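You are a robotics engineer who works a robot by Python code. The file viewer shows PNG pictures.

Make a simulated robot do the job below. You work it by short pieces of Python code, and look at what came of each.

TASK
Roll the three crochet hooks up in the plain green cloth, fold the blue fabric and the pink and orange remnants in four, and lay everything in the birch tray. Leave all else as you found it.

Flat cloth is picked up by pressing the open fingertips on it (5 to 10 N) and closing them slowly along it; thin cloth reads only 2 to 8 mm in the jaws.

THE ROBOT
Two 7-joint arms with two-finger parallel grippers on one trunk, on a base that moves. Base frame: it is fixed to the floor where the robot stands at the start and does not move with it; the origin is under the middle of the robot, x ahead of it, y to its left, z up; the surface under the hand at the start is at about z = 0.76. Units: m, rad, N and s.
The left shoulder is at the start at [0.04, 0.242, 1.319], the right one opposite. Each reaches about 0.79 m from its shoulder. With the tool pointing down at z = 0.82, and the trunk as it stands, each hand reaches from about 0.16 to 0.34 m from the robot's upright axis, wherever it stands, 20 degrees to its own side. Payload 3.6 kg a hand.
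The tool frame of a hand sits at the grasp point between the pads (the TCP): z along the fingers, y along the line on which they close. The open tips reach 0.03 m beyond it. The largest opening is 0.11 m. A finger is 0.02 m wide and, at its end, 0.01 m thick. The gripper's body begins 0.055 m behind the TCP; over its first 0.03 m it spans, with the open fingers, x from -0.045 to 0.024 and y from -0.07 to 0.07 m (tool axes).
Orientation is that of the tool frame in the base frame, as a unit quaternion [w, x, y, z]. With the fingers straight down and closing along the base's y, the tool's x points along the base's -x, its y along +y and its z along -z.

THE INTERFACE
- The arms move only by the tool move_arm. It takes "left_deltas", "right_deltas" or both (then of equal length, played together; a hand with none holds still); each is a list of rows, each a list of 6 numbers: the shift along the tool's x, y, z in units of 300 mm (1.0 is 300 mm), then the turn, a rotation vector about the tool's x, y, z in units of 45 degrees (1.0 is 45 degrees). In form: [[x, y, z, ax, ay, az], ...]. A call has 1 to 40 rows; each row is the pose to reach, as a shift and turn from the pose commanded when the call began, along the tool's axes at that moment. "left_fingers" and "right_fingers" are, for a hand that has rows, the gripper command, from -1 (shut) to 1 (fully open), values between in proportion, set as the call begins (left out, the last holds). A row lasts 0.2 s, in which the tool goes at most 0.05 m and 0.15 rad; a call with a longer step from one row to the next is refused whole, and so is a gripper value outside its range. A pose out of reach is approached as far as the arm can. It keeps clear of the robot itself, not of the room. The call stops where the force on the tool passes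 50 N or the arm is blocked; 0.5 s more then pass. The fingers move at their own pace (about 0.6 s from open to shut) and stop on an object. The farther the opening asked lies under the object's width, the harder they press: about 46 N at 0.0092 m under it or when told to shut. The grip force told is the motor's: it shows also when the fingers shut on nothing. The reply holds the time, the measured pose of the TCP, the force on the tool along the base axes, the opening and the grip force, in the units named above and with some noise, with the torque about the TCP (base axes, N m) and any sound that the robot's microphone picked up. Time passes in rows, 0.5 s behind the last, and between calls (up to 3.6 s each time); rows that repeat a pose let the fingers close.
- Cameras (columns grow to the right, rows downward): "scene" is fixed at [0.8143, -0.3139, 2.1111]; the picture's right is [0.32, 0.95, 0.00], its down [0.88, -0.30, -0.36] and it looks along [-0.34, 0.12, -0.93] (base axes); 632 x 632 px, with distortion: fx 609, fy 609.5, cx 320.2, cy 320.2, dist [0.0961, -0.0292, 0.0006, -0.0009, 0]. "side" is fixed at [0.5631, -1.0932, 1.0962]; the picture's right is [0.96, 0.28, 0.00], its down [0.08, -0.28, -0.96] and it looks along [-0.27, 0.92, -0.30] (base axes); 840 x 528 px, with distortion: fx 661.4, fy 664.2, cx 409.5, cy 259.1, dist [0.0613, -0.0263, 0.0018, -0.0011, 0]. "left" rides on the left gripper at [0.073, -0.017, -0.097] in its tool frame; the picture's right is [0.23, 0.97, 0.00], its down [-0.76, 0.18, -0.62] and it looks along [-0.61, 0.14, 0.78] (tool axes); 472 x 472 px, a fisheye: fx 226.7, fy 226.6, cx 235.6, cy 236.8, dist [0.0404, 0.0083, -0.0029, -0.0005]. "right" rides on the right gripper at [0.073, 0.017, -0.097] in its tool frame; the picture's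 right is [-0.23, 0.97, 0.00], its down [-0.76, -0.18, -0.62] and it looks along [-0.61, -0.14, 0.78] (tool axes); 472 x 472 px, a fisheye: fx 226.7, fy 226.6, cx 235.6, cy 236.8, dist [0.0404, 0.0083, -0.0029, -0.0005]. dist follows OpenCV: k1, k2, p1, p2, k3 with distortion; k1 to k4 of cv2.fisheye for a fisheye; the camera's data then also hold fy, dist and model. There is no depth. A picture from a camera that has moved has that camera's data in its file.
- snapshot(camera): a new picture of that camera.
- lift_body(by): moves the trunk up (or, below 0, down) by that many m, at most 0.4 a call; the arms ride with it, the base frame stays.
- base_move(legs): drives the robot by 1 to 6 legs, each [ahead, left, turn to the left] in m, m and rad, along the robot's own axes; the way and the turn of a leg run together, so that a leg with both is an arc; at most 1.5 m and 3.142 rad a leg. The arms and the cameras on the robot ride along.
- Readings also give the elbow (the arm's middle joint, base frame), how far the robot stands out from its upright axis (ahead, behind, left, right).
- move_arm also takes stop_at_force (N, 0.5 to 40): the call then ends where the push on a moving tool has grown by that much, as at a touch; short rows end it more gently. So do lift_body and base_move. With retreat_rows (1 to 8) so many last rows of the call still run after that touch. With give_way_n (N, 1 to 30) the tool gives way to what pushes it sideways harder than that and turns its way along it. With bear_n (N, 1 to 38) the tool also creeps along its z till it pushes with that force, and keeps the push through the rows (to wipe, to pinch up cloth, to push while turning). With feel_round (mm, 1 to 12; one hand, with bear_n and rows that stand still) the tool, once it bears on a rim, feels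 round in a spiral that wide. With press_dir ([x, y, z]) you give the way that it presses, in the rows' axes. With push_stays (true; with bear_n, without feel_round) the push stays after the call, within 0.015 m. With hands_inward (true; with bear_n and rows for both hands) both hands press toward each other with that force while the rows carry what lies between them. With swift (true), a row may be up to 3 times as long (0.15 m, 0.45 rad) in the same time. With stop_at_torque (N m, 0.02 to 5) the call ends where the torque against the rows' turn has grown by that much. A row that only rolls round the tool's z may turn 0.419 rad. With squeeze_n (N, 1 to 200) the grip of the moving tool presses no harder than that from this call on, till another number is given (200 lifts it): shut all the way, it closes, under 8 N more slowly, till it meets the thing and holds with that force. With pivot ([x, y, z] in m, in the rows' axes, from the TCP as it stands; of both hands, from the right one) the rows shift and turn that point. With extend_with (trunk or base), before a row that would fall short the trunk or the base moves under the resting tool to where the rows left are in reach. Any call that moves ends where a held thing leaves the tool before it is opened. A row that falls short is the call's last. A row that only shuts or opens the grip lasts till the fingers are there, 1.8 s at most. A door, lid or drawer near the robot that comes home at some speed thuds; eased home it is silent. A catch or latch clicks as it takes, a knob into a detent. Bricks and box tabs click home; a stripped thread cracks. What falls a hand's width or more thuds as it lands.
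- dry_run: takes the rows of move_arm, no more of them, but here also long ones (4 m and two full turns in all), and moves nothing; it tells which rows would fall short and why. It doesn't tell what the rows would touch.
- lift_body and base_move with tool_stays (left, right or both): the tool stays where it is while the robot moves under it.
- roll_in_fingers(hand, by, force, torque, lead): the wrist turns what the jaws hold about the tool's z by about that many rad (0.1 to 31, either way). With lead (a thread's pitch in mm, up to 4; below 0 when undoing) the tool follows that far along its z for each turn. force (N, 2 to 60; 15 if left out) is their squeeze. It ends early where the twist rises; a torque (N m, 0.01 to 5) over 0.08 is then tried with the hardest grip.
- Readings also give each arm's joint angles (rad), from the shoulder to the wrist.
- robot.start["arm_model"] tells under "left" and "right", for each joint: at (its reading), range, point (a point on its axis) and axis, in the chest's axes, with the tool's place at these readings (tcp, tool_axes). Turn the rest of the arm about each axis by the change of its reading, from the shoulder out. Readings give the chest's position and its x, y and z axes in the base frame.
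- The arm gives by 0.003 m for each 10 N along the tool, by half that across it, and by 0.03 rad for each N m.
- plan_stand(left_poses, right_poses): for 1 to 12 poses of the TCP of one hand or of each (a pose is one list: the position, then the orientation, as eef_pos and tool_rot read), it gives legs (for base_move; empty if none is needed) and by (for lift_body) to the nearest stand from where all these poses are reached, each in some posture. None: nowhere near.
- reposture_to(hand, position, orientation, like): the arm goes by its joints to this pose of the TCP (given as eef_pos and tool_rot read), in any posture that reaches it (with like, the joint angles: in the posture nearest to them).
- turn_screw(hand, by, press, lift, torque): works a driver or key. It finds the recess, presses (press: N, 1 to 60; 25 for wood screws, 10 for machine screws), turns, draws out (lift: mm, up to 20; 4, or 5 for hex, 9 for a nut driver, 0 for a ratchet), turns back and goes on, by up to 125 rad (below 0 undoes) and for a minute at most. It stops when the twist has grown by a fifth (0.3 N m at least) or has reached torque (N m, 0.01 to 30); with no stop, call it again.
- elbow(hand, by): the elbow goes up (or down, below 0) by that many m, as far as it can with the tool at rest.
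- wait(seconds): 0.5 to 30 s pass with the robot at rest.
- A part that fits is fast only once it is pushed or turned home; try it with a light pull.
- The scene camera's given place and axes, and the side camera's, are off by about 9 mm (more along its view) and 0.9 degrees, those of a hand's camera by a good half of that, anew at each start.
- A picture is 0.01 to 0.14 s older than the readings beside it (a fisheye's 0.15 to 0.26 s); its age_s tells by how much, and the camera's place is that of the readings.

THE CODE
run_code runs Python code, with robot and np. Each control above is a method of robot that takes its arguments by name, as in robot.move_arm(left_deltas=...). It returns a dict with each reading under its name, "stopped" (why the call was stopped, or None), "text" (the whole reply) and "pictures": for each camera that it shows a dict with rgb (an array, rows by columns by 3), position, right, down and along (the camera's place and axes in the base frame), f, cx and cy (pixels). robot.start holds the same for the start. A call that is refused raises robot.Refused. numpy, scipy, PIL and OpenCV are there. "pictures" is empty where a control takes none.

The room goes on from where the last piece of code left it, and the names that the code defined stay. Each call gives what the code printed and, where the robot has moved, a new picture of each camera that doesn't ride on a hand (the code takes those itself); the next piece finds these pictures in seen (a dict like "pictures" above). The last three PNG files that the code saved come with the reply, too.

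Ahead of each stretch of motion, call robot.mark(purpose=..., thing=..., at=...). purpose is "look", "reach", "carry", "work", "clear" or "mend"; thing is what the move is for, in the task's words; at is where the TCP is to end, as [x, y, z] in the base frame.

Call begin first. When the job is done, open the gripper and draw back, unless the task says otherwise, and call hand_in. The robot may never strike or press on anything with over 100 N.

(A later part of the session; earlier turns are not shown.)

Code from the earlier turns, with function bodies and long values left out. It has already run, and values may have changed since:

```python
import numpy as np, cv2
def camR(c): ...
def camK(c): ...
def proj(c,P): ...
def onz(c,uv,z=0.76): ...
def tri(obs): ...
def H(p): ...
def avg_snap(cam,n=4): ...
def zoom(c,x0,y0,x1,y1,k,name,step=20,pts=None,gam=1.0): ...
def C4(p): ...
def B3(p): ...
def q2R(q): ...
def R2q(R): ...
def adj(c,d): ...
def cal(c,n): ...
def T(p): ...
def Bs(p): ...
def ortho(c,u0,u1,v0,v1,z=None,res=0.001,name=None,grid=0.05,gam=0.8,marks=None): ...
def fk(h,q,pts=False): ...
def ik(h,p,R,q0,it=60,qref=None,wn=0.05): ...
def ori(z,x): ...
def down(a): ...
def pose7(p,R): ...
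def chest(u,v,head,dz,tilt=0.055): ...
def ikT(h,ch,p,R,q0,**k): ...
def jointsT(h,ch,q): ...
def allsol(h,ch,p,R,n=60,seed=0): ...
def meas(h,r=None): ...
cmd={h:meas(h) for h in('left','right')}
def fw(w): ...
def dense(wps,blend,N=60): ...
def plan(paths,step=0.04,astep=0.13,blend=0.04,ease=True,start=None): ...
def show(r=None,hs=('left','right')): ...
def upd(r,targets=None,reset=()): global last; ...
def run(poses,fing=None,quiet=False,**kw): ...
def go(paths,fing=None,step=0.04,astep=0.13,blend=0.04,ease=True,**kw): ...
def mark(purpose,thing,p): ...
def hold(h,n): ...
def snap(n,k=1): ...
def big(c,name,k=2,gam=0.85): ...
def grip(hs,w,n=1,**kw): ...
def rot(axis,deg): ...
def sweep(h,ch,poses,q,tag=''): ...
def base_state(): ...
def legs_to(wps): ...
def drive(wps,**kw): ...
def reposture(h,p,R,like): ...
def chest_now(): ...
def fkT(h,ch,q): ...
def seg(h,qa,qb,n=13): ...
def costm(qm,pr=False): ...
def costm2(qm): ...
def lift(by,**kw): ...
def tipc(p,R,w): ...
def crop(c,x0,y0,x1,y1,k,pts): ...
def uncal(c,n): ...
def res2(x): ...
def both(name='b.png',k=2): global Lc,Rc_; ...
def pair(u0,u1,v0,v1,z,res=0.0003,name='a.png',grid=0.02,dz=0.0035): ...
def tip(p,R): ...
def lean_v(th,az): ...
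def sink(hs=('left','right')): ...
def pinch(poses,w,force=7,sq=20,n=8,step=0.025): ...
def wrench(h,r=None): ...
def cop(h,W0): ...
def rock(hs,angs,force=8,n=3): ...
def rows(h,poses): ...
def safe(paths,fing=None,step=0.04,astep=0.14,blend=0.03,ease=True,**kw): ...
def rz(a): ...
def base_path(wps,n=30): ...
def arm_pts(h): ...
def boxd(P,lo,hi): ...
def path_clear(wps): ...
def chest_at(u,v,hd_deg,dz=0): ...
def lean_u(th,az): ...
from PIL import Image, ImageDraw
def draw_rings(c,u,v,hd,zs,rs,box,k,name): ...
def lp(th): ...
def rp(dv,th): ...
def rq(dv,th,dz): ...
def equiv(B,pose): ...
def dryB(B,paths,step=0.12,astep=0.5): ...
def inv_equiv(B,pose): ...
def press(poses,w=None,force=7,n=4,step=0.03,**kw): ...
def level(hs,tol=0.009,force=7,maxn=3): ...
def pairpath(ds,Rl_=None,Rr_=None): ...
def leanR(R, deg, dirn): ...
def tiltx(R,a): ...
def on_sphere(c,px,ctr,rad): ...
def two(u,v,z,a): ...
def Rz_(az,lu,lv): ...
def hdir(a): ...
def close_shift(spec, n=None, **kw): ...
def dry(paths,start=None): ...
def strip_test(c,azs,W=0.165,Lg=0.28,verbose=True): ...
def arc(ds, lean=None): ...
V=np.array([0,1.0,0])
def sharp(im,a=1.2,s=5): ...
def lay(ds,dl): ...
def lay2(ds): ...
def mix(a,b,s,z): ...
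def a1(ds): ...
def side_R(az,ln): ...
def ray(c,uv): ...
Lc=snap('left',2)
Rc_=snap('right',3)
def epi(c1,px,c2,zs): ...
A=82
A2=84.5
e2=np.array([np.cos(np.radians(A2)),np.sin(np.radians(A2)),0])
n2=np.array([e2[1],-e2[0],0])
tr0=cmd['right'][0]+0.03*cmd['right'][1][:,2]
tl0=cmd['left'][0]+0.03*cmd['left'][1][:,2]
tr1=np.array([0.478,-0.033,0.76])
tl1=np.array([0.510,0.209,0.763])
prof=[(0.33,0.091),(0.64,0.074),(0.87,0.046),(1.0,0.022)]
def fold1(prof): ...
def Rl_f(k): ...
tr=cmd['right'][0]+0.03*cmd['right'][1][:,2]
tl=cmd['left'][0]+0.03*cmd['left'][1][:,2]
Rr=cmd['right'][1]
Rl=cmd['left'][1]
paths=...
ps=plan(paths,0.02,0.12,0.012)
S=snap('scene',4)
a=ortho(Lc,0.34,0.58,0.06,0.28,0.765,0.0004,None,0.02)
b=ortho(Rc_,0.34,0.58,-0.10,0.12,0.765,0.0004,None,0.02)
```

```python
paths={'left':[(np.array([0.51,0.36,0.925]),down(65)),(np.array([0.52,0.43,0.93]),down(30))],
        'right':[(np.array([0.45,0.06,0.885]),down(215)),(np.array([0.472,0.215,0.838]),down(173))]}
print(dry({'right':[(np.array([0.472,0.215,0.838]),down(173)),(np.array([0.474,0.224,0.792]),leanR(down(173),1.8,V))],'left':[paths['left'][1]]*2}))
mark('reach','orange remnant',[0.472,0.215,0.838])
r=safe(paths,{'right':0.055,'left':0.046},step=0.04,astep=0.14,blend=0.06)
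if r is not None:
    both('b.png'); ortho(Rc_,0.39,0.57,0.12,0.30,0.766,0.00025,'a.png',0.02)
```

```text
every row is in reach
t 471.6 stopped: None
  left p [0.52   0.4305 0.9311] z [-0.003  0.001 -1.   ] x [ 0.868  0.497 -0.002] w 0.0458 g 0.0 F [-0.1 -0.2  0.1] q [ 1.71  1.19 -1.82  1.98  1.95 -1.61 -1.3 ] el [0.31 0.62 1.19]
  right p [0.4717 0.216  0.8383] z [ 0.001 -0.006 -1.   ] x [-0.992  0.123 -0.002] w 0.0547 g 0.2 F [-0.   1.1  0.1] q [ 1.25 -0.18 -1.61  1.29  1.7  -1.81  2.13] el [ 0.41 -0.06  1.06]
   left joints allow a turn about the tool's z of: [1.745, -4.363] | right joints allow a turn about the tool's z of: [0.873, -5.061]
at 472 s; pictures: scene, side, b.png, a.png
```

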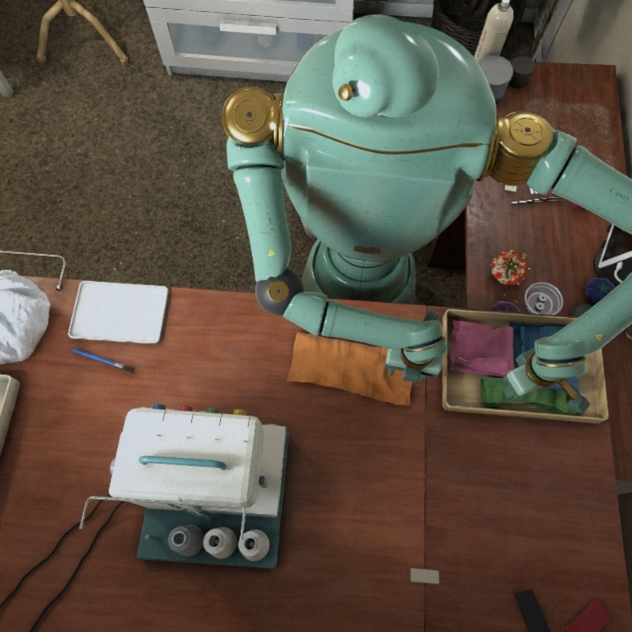

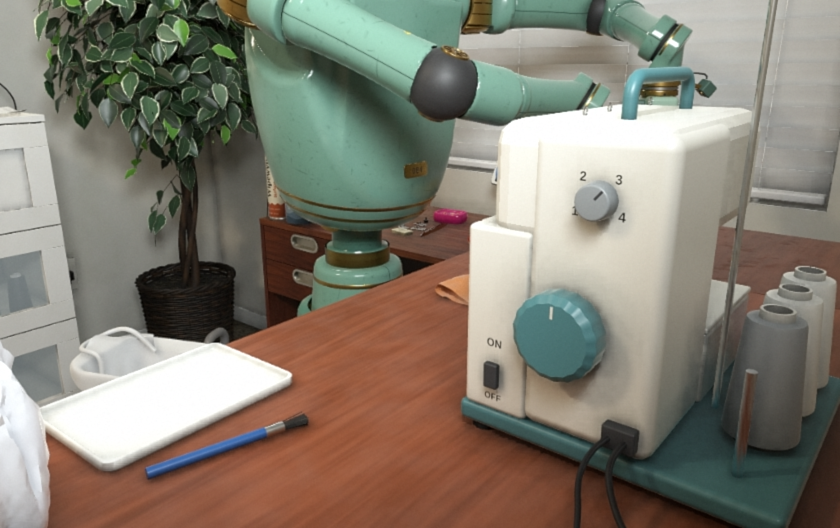

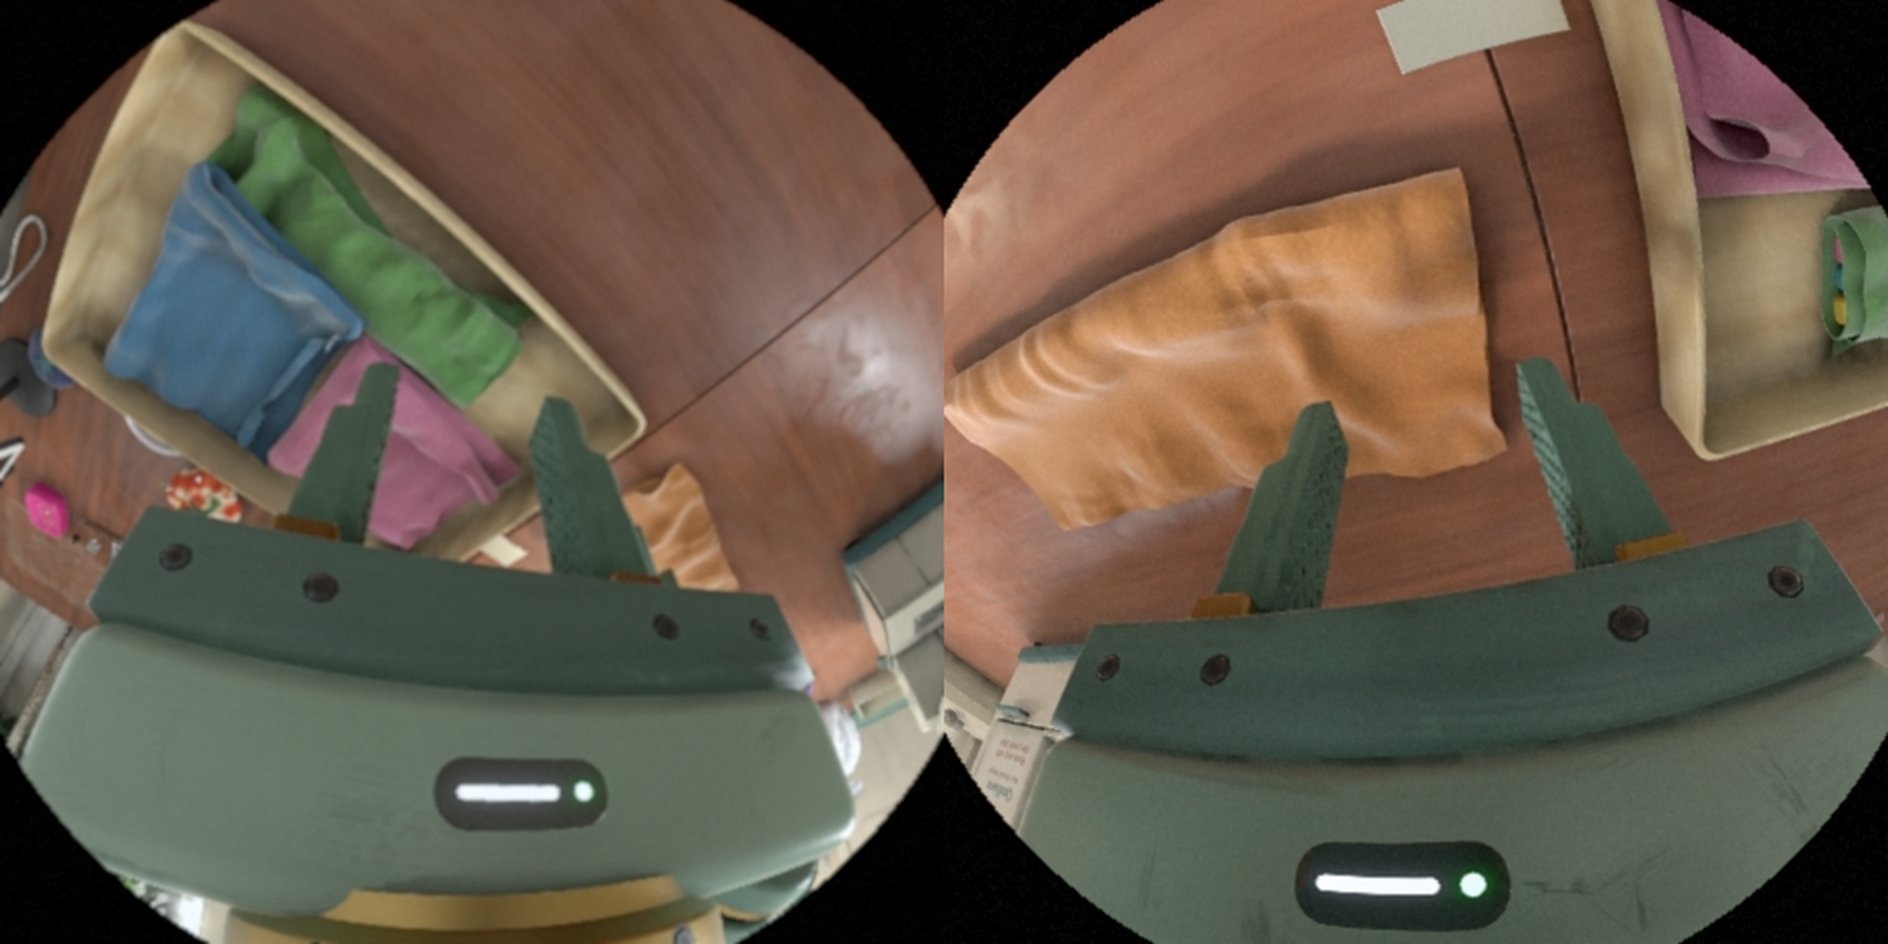

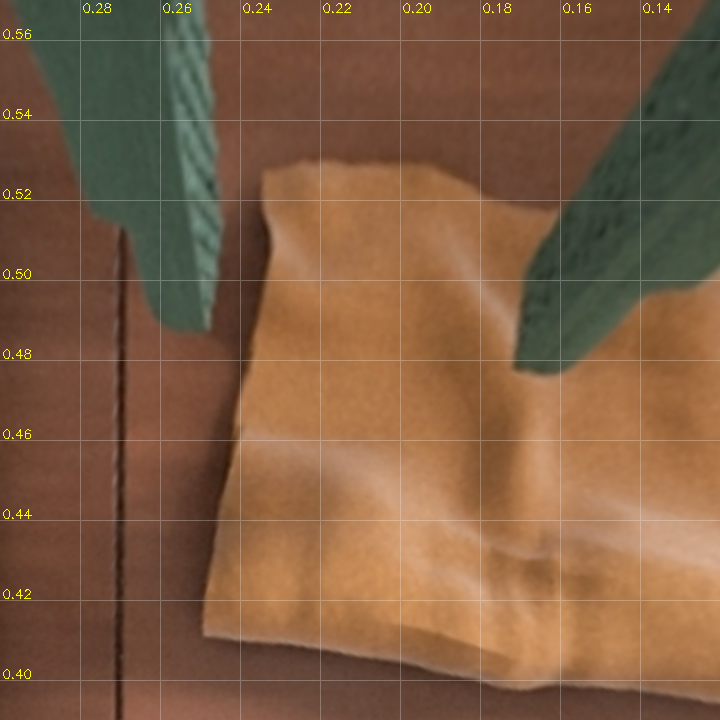

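```python
azs=82; d=np.array([np.cos(np.radians(azs)),np.sin(np.radians(azs)),0]); nn=np.array([d[1],-d[0],0])
Er=np.array([0.466,0.240,0]); Rr=leanR(down(azs+90),1.8,d)
tr=Er-0.013*d+[0,0,0.767]
mark('reach','orange remnant',tip(tr,Rr)[0])
r=press({'right':[tip(tr+[0,0,0.022],Rr),tip(tr,Rr)]},w=0.048,force=5,n=4,step=0.02)
Rc_=snap('right',3); zoom(Rc_,60,60,380,310,3,'a.png',gam=0.8)
```

```text
t 474.3 stopped: None
  right p [0.4641 0.2278 0.7912] z [-0.005 -0.027 -1.   ] x [-0.99   0.142  0.001] w 0.0476 g 0.0 F [-1.  -0.4  2.1] q [ 1.16 -0.25 -1.65  1.13  1.59 -1.73  2.06] el [ 0.39 -0.04  1.04]
   right joints allow a turn about the tool's z of: [0.873, -5.061]
right W0 [0.1542 0.9307 0.2   ] cop [-0.0227  0.0353] [ 0.9678 -1.5565 -1.8576]
at 474 s; pictures: scene, side, a.png
```

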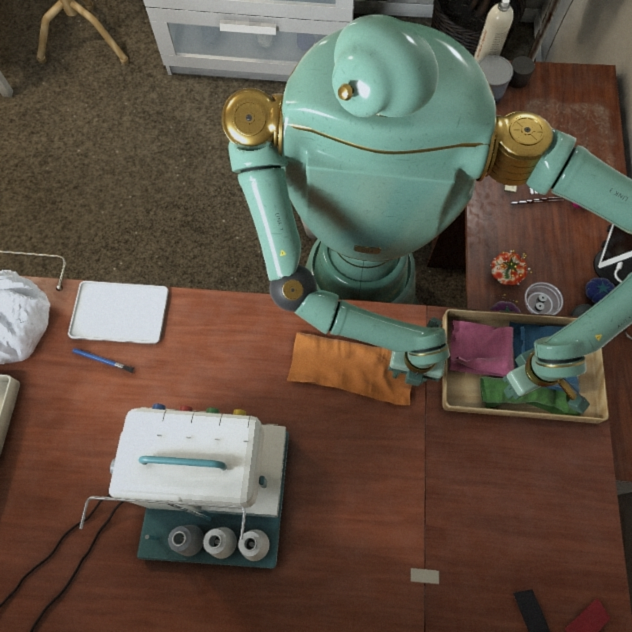

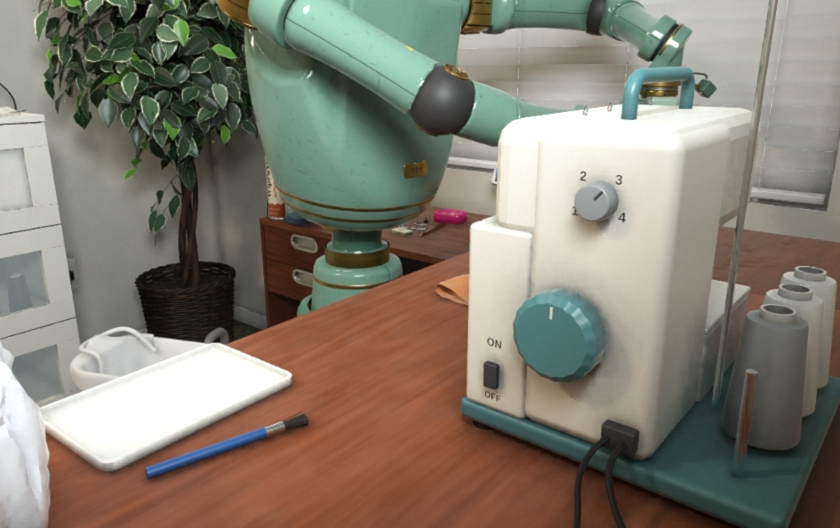

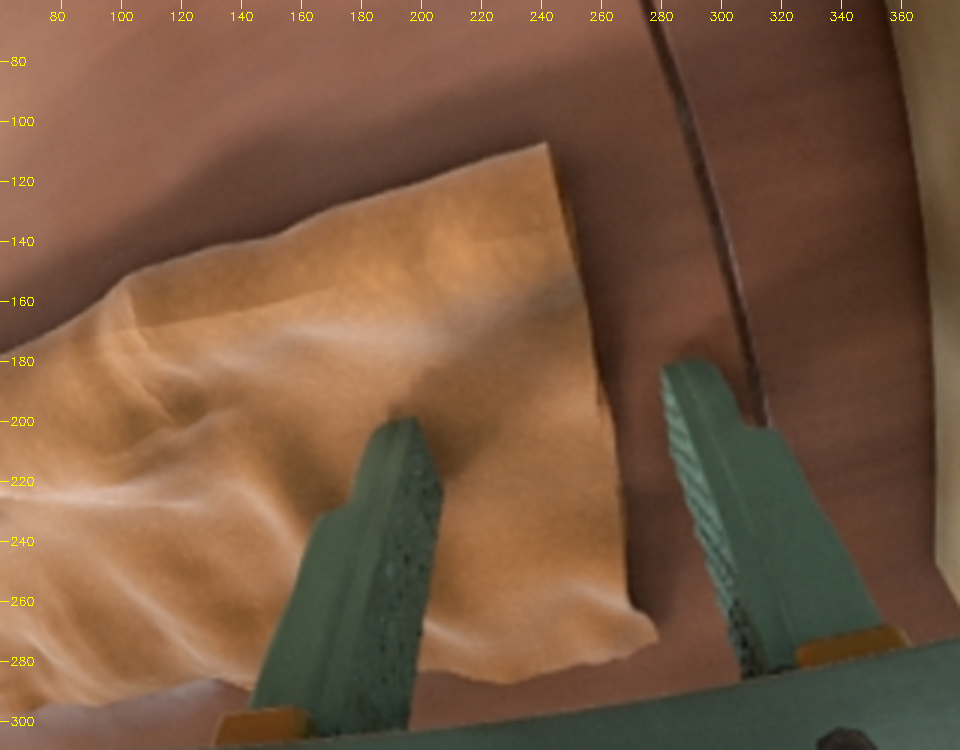

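```python
mark('work','orange remnant',cmd['right'][0]-0.0225*d)
r=close_shift({'right':(-0.0225*d,0.048)},squeeze_n=20,bear_n=5)
Rc_=snap('right',3); zoom(Rc_,60,60,380,310,3,'a.png',gam=0.8)
```

```text
t 477.3 stopped: None
  right p [0.4609 0.207  0.7909] z [-0.008 -0.033 -0.999] x [-0.99   0.142  0.003] w 0.0023 g 19.1 F [-0.2  2.   4.4] q [ 1.17 -0.18 -1.66  1.23  1.6  -1.74  2.1 ] el [ 0.39 -0.06  1.04]
   right joints allow a turn about the tool's z of: [0.873, -5.061]
at 477 s; pictures: scene, side, a.png
```

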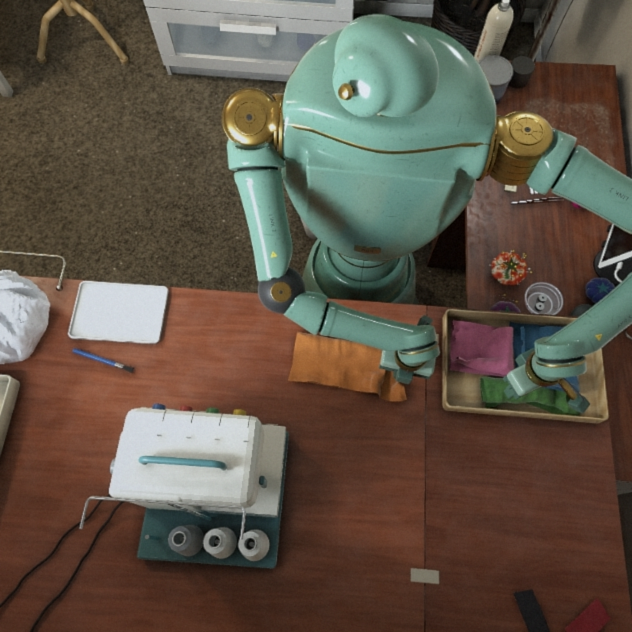

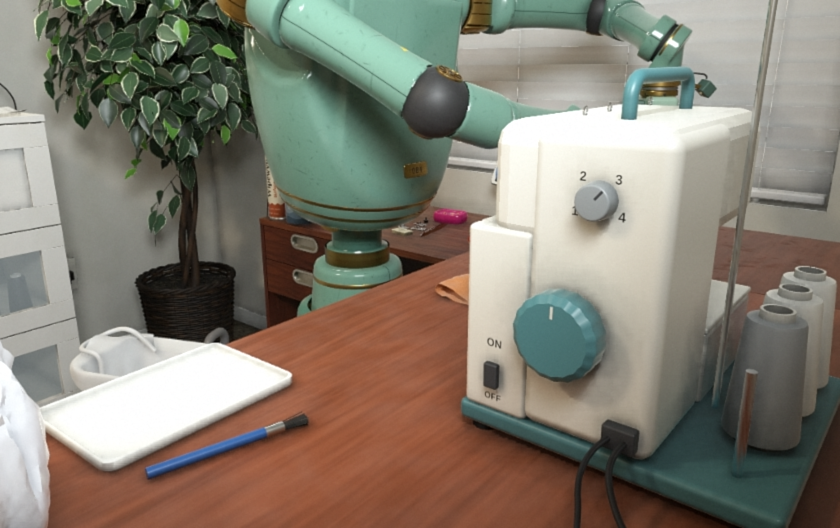

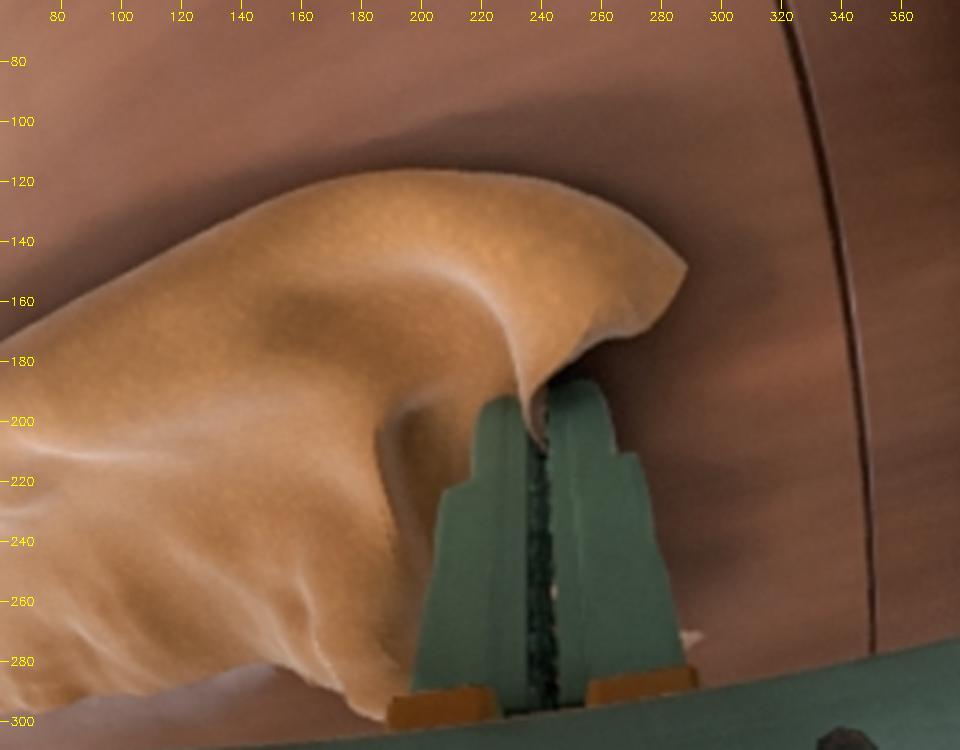

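```python
t0=cmd['right'][0]+0.03*cmd['right'][1][:,2]; Rr=down(172)
tgt=np.array([0.438,-0.012,0])
dd=tgt-t0*[1,1,0]; Ld=np.linalg.norm(dd); dd/=Ld; print(t0,Ld)
mark('work','orange remnant',[0.438,-0.012,0.81])
r=safe(a1([(0.008,0.03),(0.045,0.078),(0.11,0.105)]),step=0.018,blend=0.03)
both('b.png'); S=snap('scene',3); ortho(S,0.32,0.60,-0.12,0.32,z=0.767,res=0.0005,name='a.png',grid=0.02)
```

```text
[0.4607 0.2057 0.7596] 0.21890437665758283
t 479.8 stopped: None
  right p [0.4495 0.095  0.8946] z [-0.002  0.002 -1.   ] x [-0.99   0.139  0.002] w 0.0023 g 19.1 F [0.2 0.7 0. ] q [ 1.4   0.24 -1.61  1.86  1.85 -1.87  2.32] el [ 0.42 -0.19  1.1 ]
   right joints allow a turn about the tool's z of: [0.698, -5.585]
at 480 s; pictures: scene, side, b.png, a.png
```

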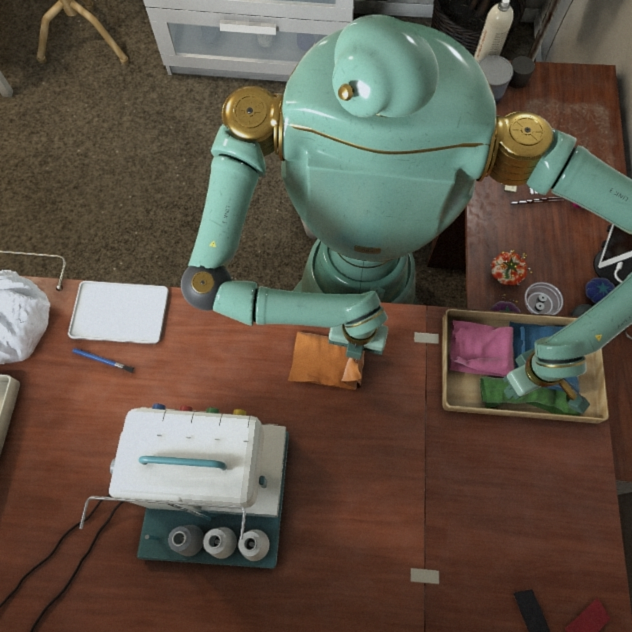

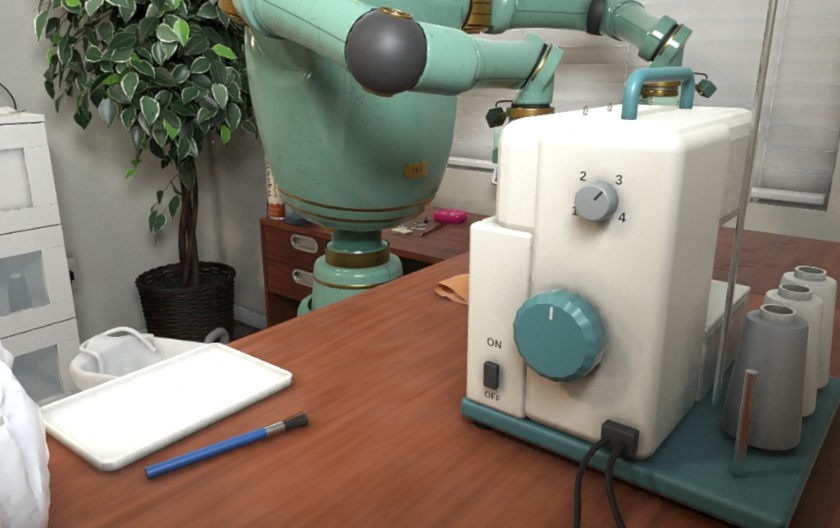

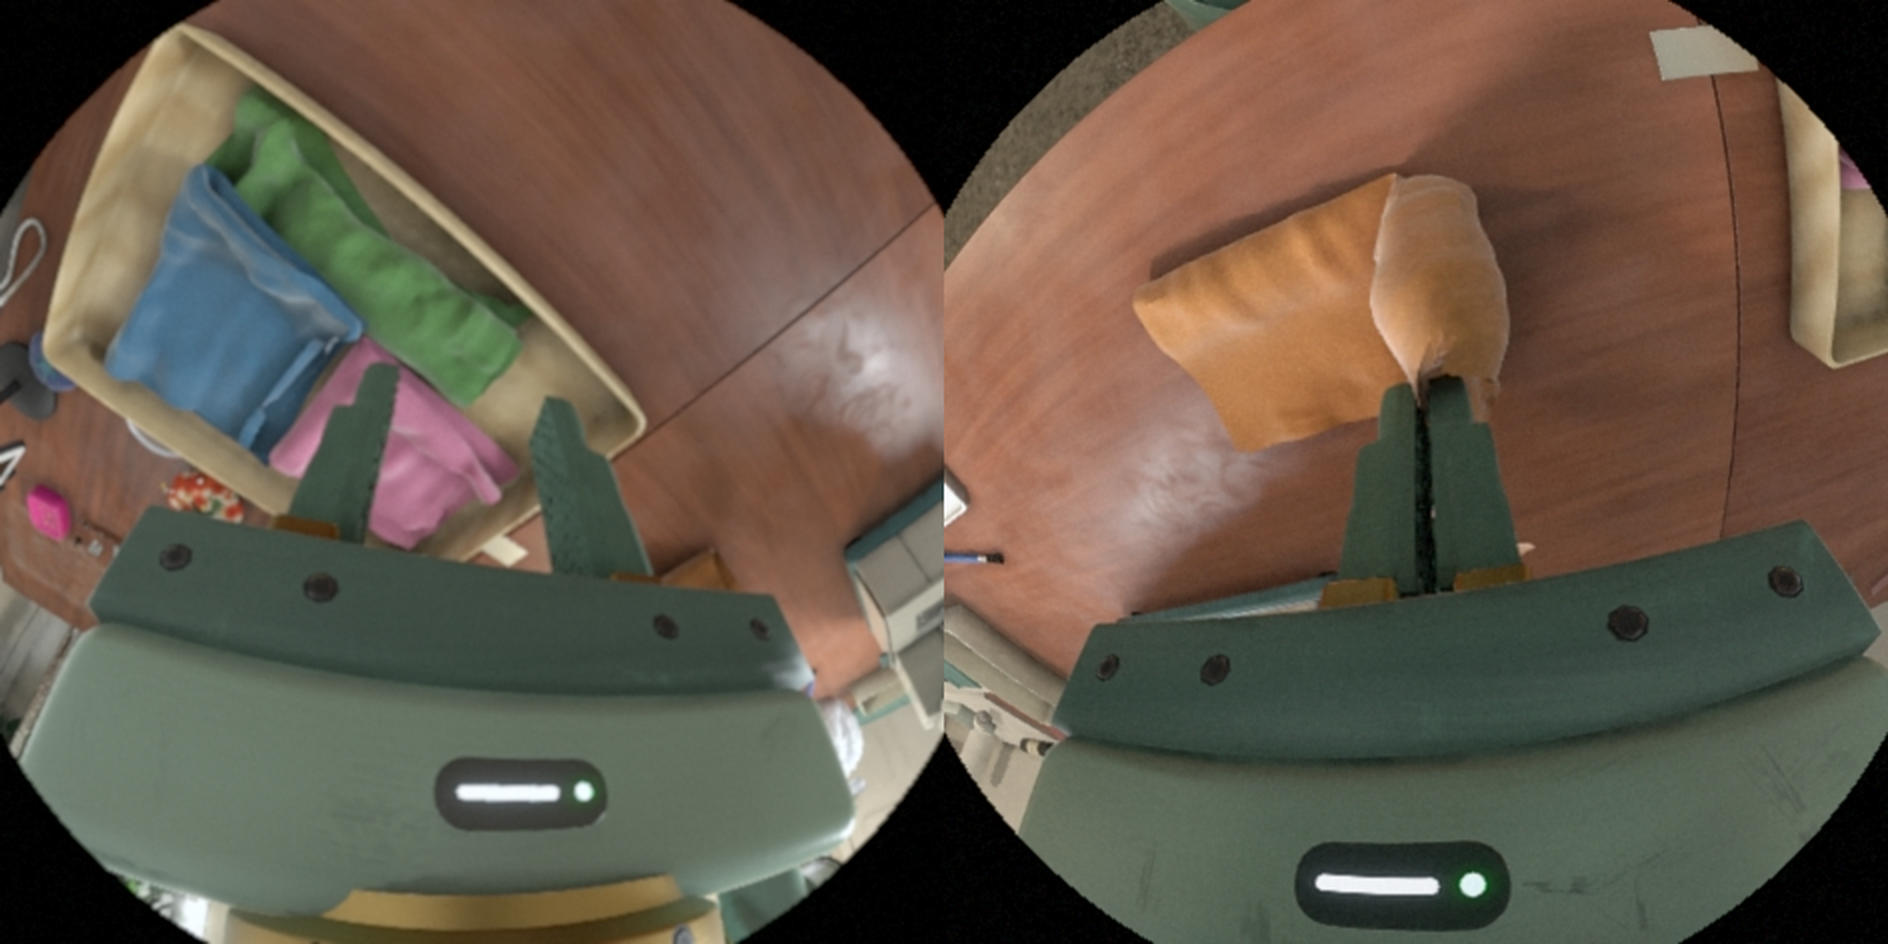

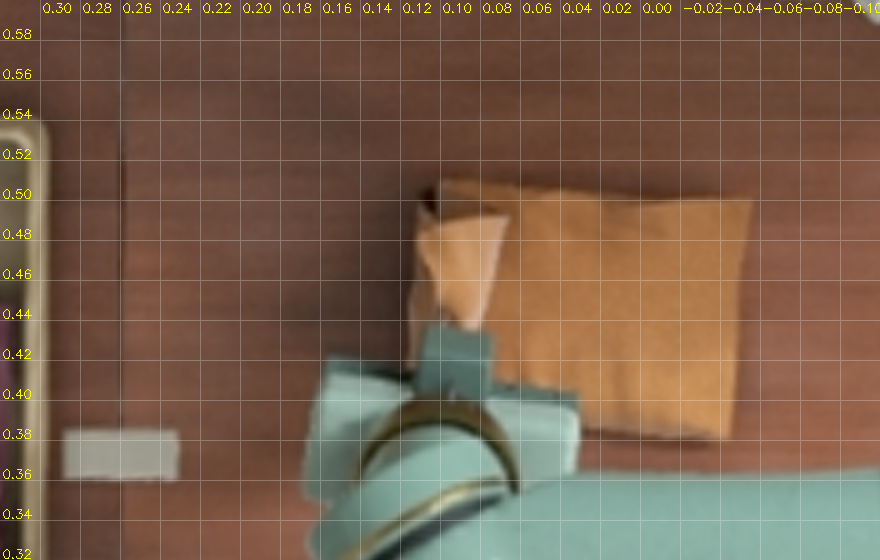

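```python
print(T(onz(Rc_,(95,150),0.768)[0]),T(onz(Rc_,(149,226),0.764)[0]))
r=safe(a1([(0.166,0.085),(0.205,0.05),(0.219,0.02)]),step=0.016,blend=0.025)
Rc_=snap('right',3); zoom(Rc_,130,70,430,310,4,'a.png',gam=0.8); S=snap('scene',3); ortho(S,0.32,0.60,-0.12,0.22,z=0.767,res=0.0004,name='b.png',grid=0.02)
ortho(Rc_,0.34,0.54,-0.08,0.14,z=0.77,res=0.0003,name='c.png',grid=0.02)
```

```text
[ 0.3798 -0.0424  0.768 ] [ 0.4917 -0.0416  0.764 ]
t 482.4 stopped: None
  right p [ 0.4383 -0.0134  0.8088] z [ 0.001  0.006 -1.   ] x [-0.99   0.142 -0.   ] w 0.0023 g 19.2 F [-0.1  0.8  0.1] q [ 1.18  0.57 -1.63  1.97  1.55 -1.72  2.06] el [ 0.36 -0.29  1.05]
   right joints allow a turn about the tool's z of: [0.873, -5.061]
at 482 s; pictures: scene, side, a.png, b.png, c.png
```

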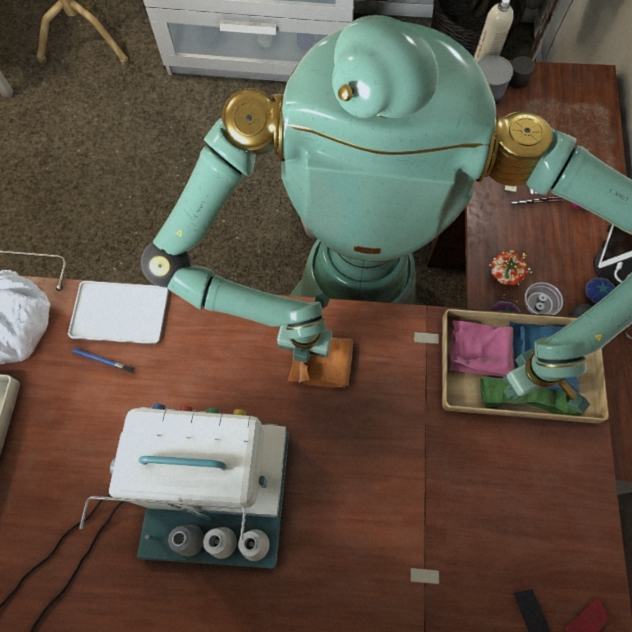

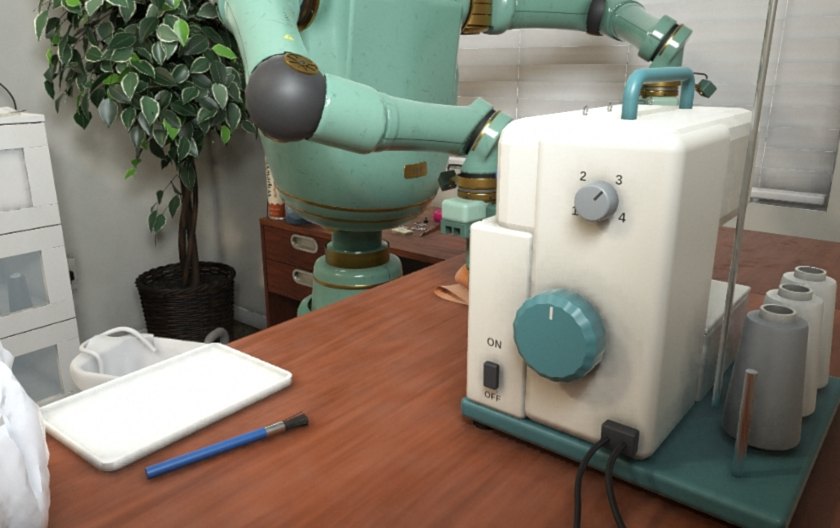

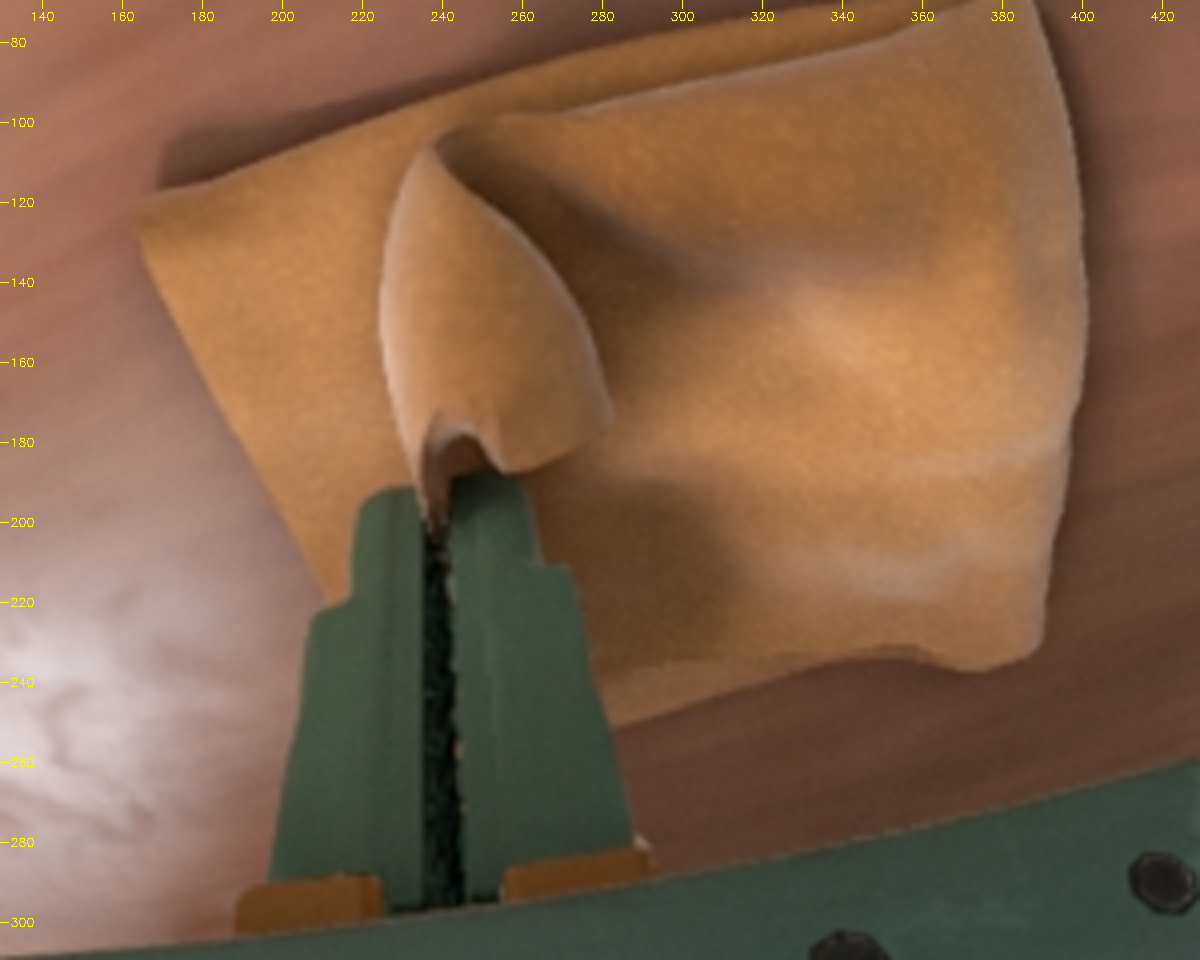

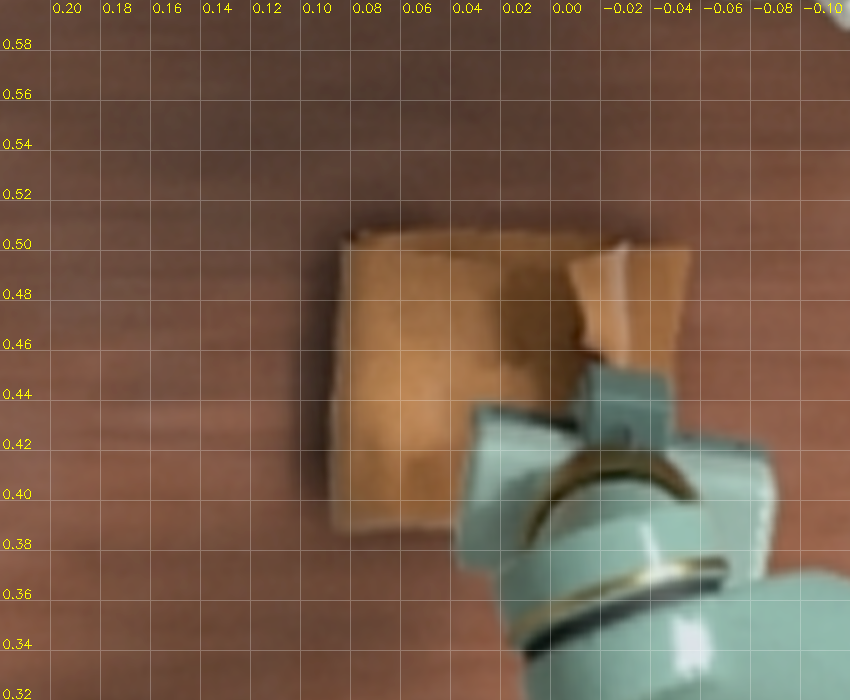

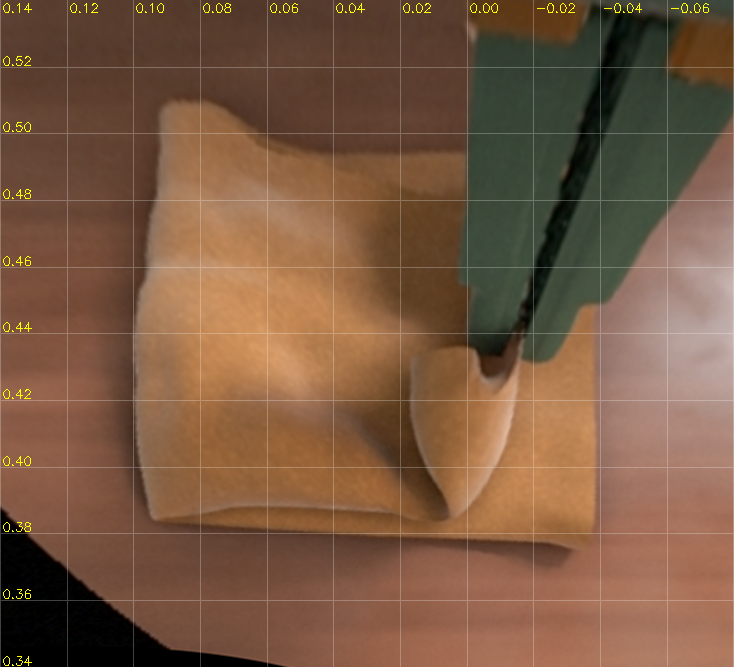

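```python
tn=cmd['right'][0]+0.03*cmd['right'][1][:,2]
Rk=leanR(down(172),38,dd)
paths={'right':[tip(tn+0.002*dd+[0,0,0.002],leanR(down(172),20,dd)),tip(tn+0.004*dd+[0,0,0.001],Rk)]}
r=safe(paths,step=0.016,astep=0.13,blend=0.005)
Rc_=snap('right',3); zoom(Rc_,130,50,430,310,4,'a.png',gam=0.8); S=snap('scene',3); ortho(S,0.32,0.60,-0.12,0.22,z=0.767,res=0.0004,name='b.png',grid=0.02)
```

```text
t 484.3 stopped: None
  right p [ 0.4361 -0.0351  0.8033] z [ 0.067  0.613 -0.787] x [-0.991  0.13   0.017] w 0.0023 g 19.4 F [1.1 0.4 1.1] q [ 0.85  0.94 -1.37  1.98  1.53 -0.86  1.17] el [ 0.26 -0.37  1.04]
   right joints allow a turn about the tool's z of: [1.745, -4.189]
at 485 s; pictures: scene, side, a.png, b.png
```

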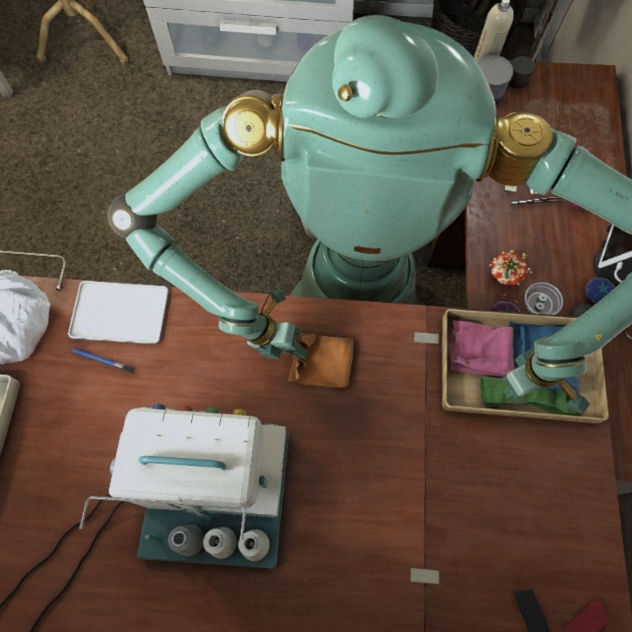

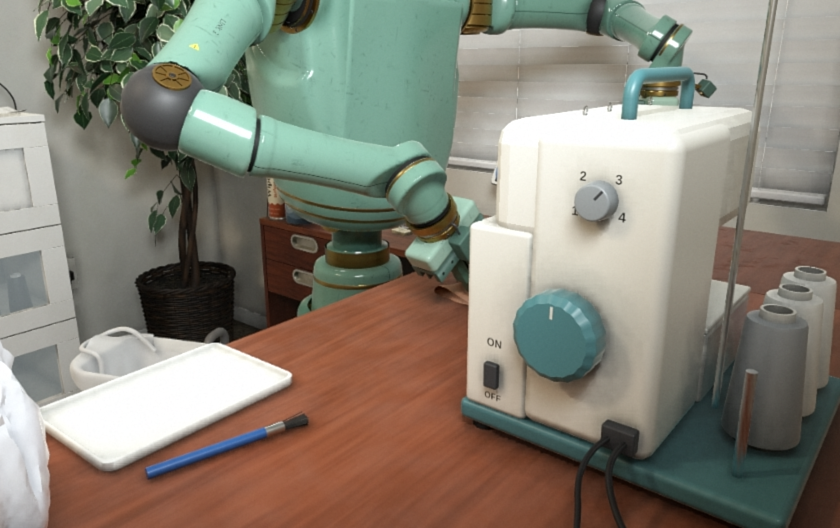

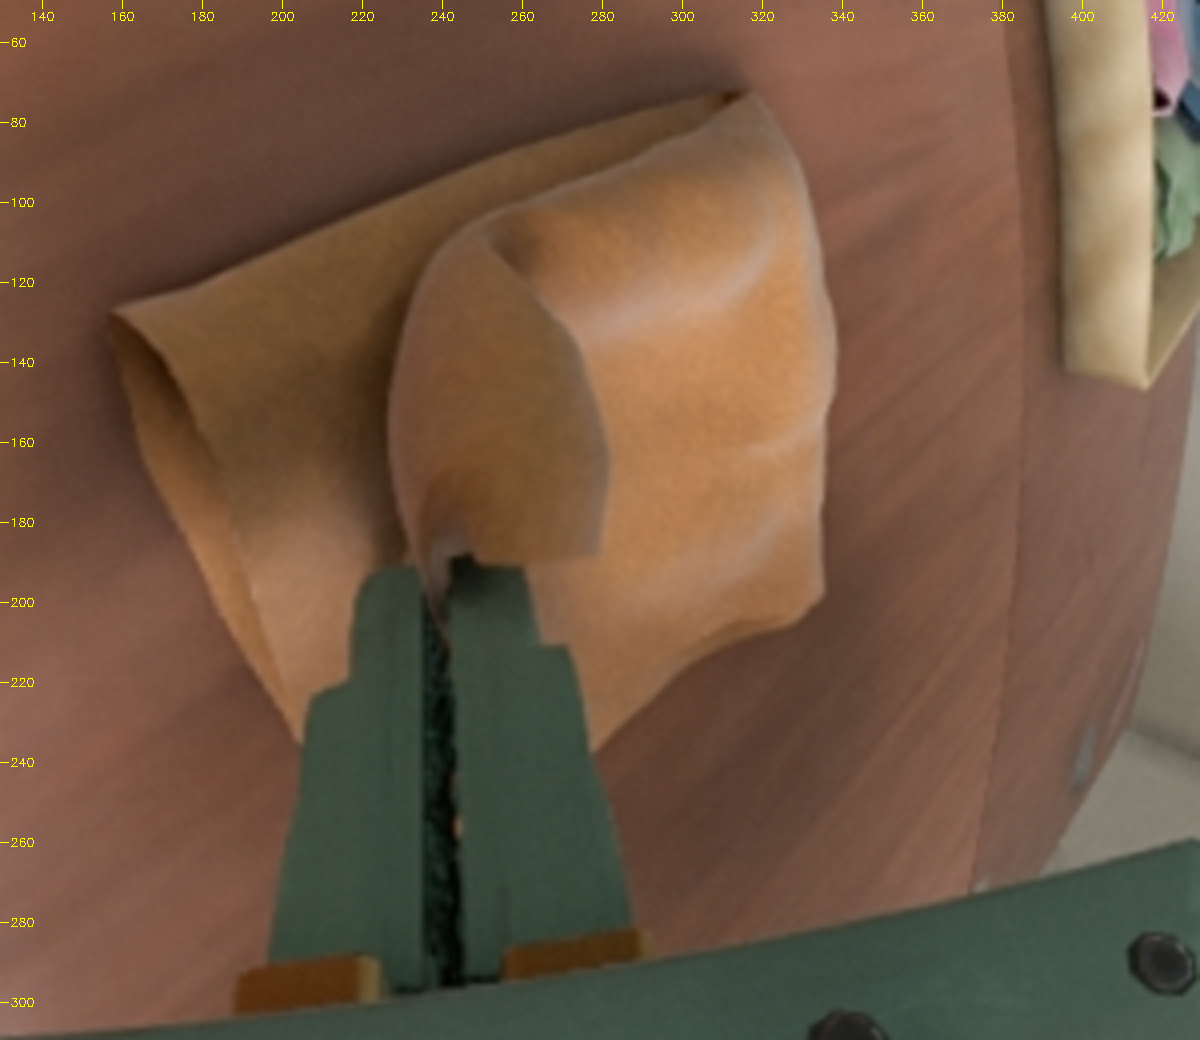

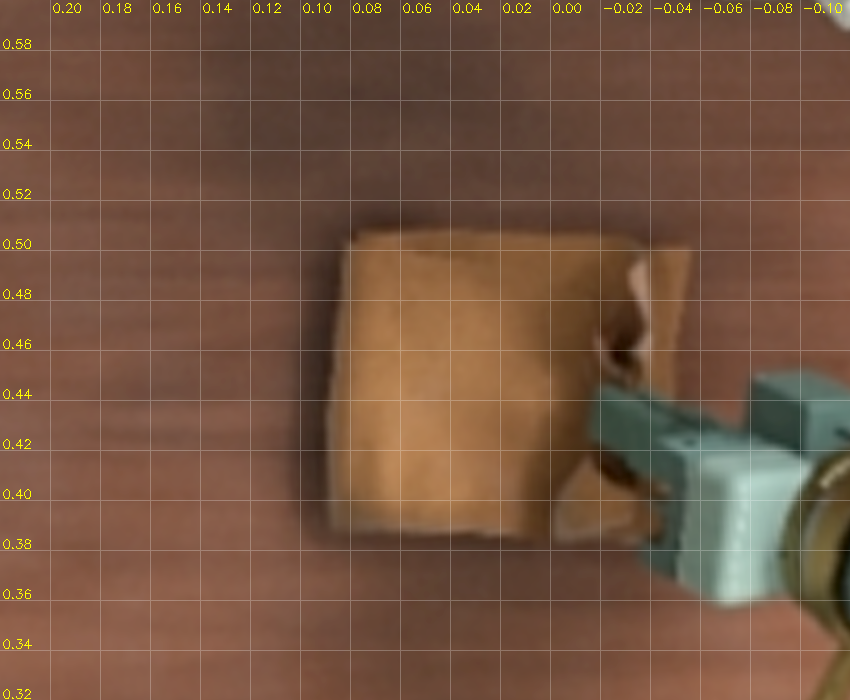

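```python
tn=cmd['right'][0]+0.03*cmd['right'][1][:,2]; print(tn)
def Lr(k): return leanR(down(172),k,dd)
paths={'right':[tip(tn+0.006*dd+[0,0,0.000],Lr(30)),tip(tn+0.022*dd+[-0.002,0,-0.005],Lr(15)),tip(tn+0.048*dd+[-0.004,0,-0.008],Lr(6)),tip(tn+0.058*dd+[-0.004,0,0.012],Lr(3)),tip(tn+0.058*dd+[-0.004,0,0.065],Lr(0))]}
ps=plan(paths,0.011,0.10,0.006); ps['right']=[cmd['right']]+ps['right']
print(robot.dry_run(right_deltas=rows('right',ps['right']))['text'],len(ps['right']))
mark('clear','orange remnant',ps['right'][-1][0])
r=run(ps,{'right':0.026})
Rc_=snap('right',3); zoom(Rc_,180,70,450,300,4,'a.png',gam=0.8); S=snap('scene',3); ortho(S,0.32,0.60,-0.12,0.22,z=0.767,res=0.0004,name='b.png',grid=0.02)
```

```text
[ 0.4378 -0.0165  0.7802]
every row is in reach 15
t 489.0 stopped: None
  right p [ 0.4284 -0.0748  0.8752] z [ 0.001  0.006 -1.   ] x [-0.991  0.133 -0.   ] w 0.0262 g 0.1 F [0.2 0.8 0.2] q [ 1.28  0.81 -1.57  2.19  1.72 -1.8   2.04] el [ 0.34 -0.35  1.1 ]
   right joints allow a turn about the tool's z of: [0.873, -5.061]
at 489 s; pictures: scene, side, a.png, b.png
```

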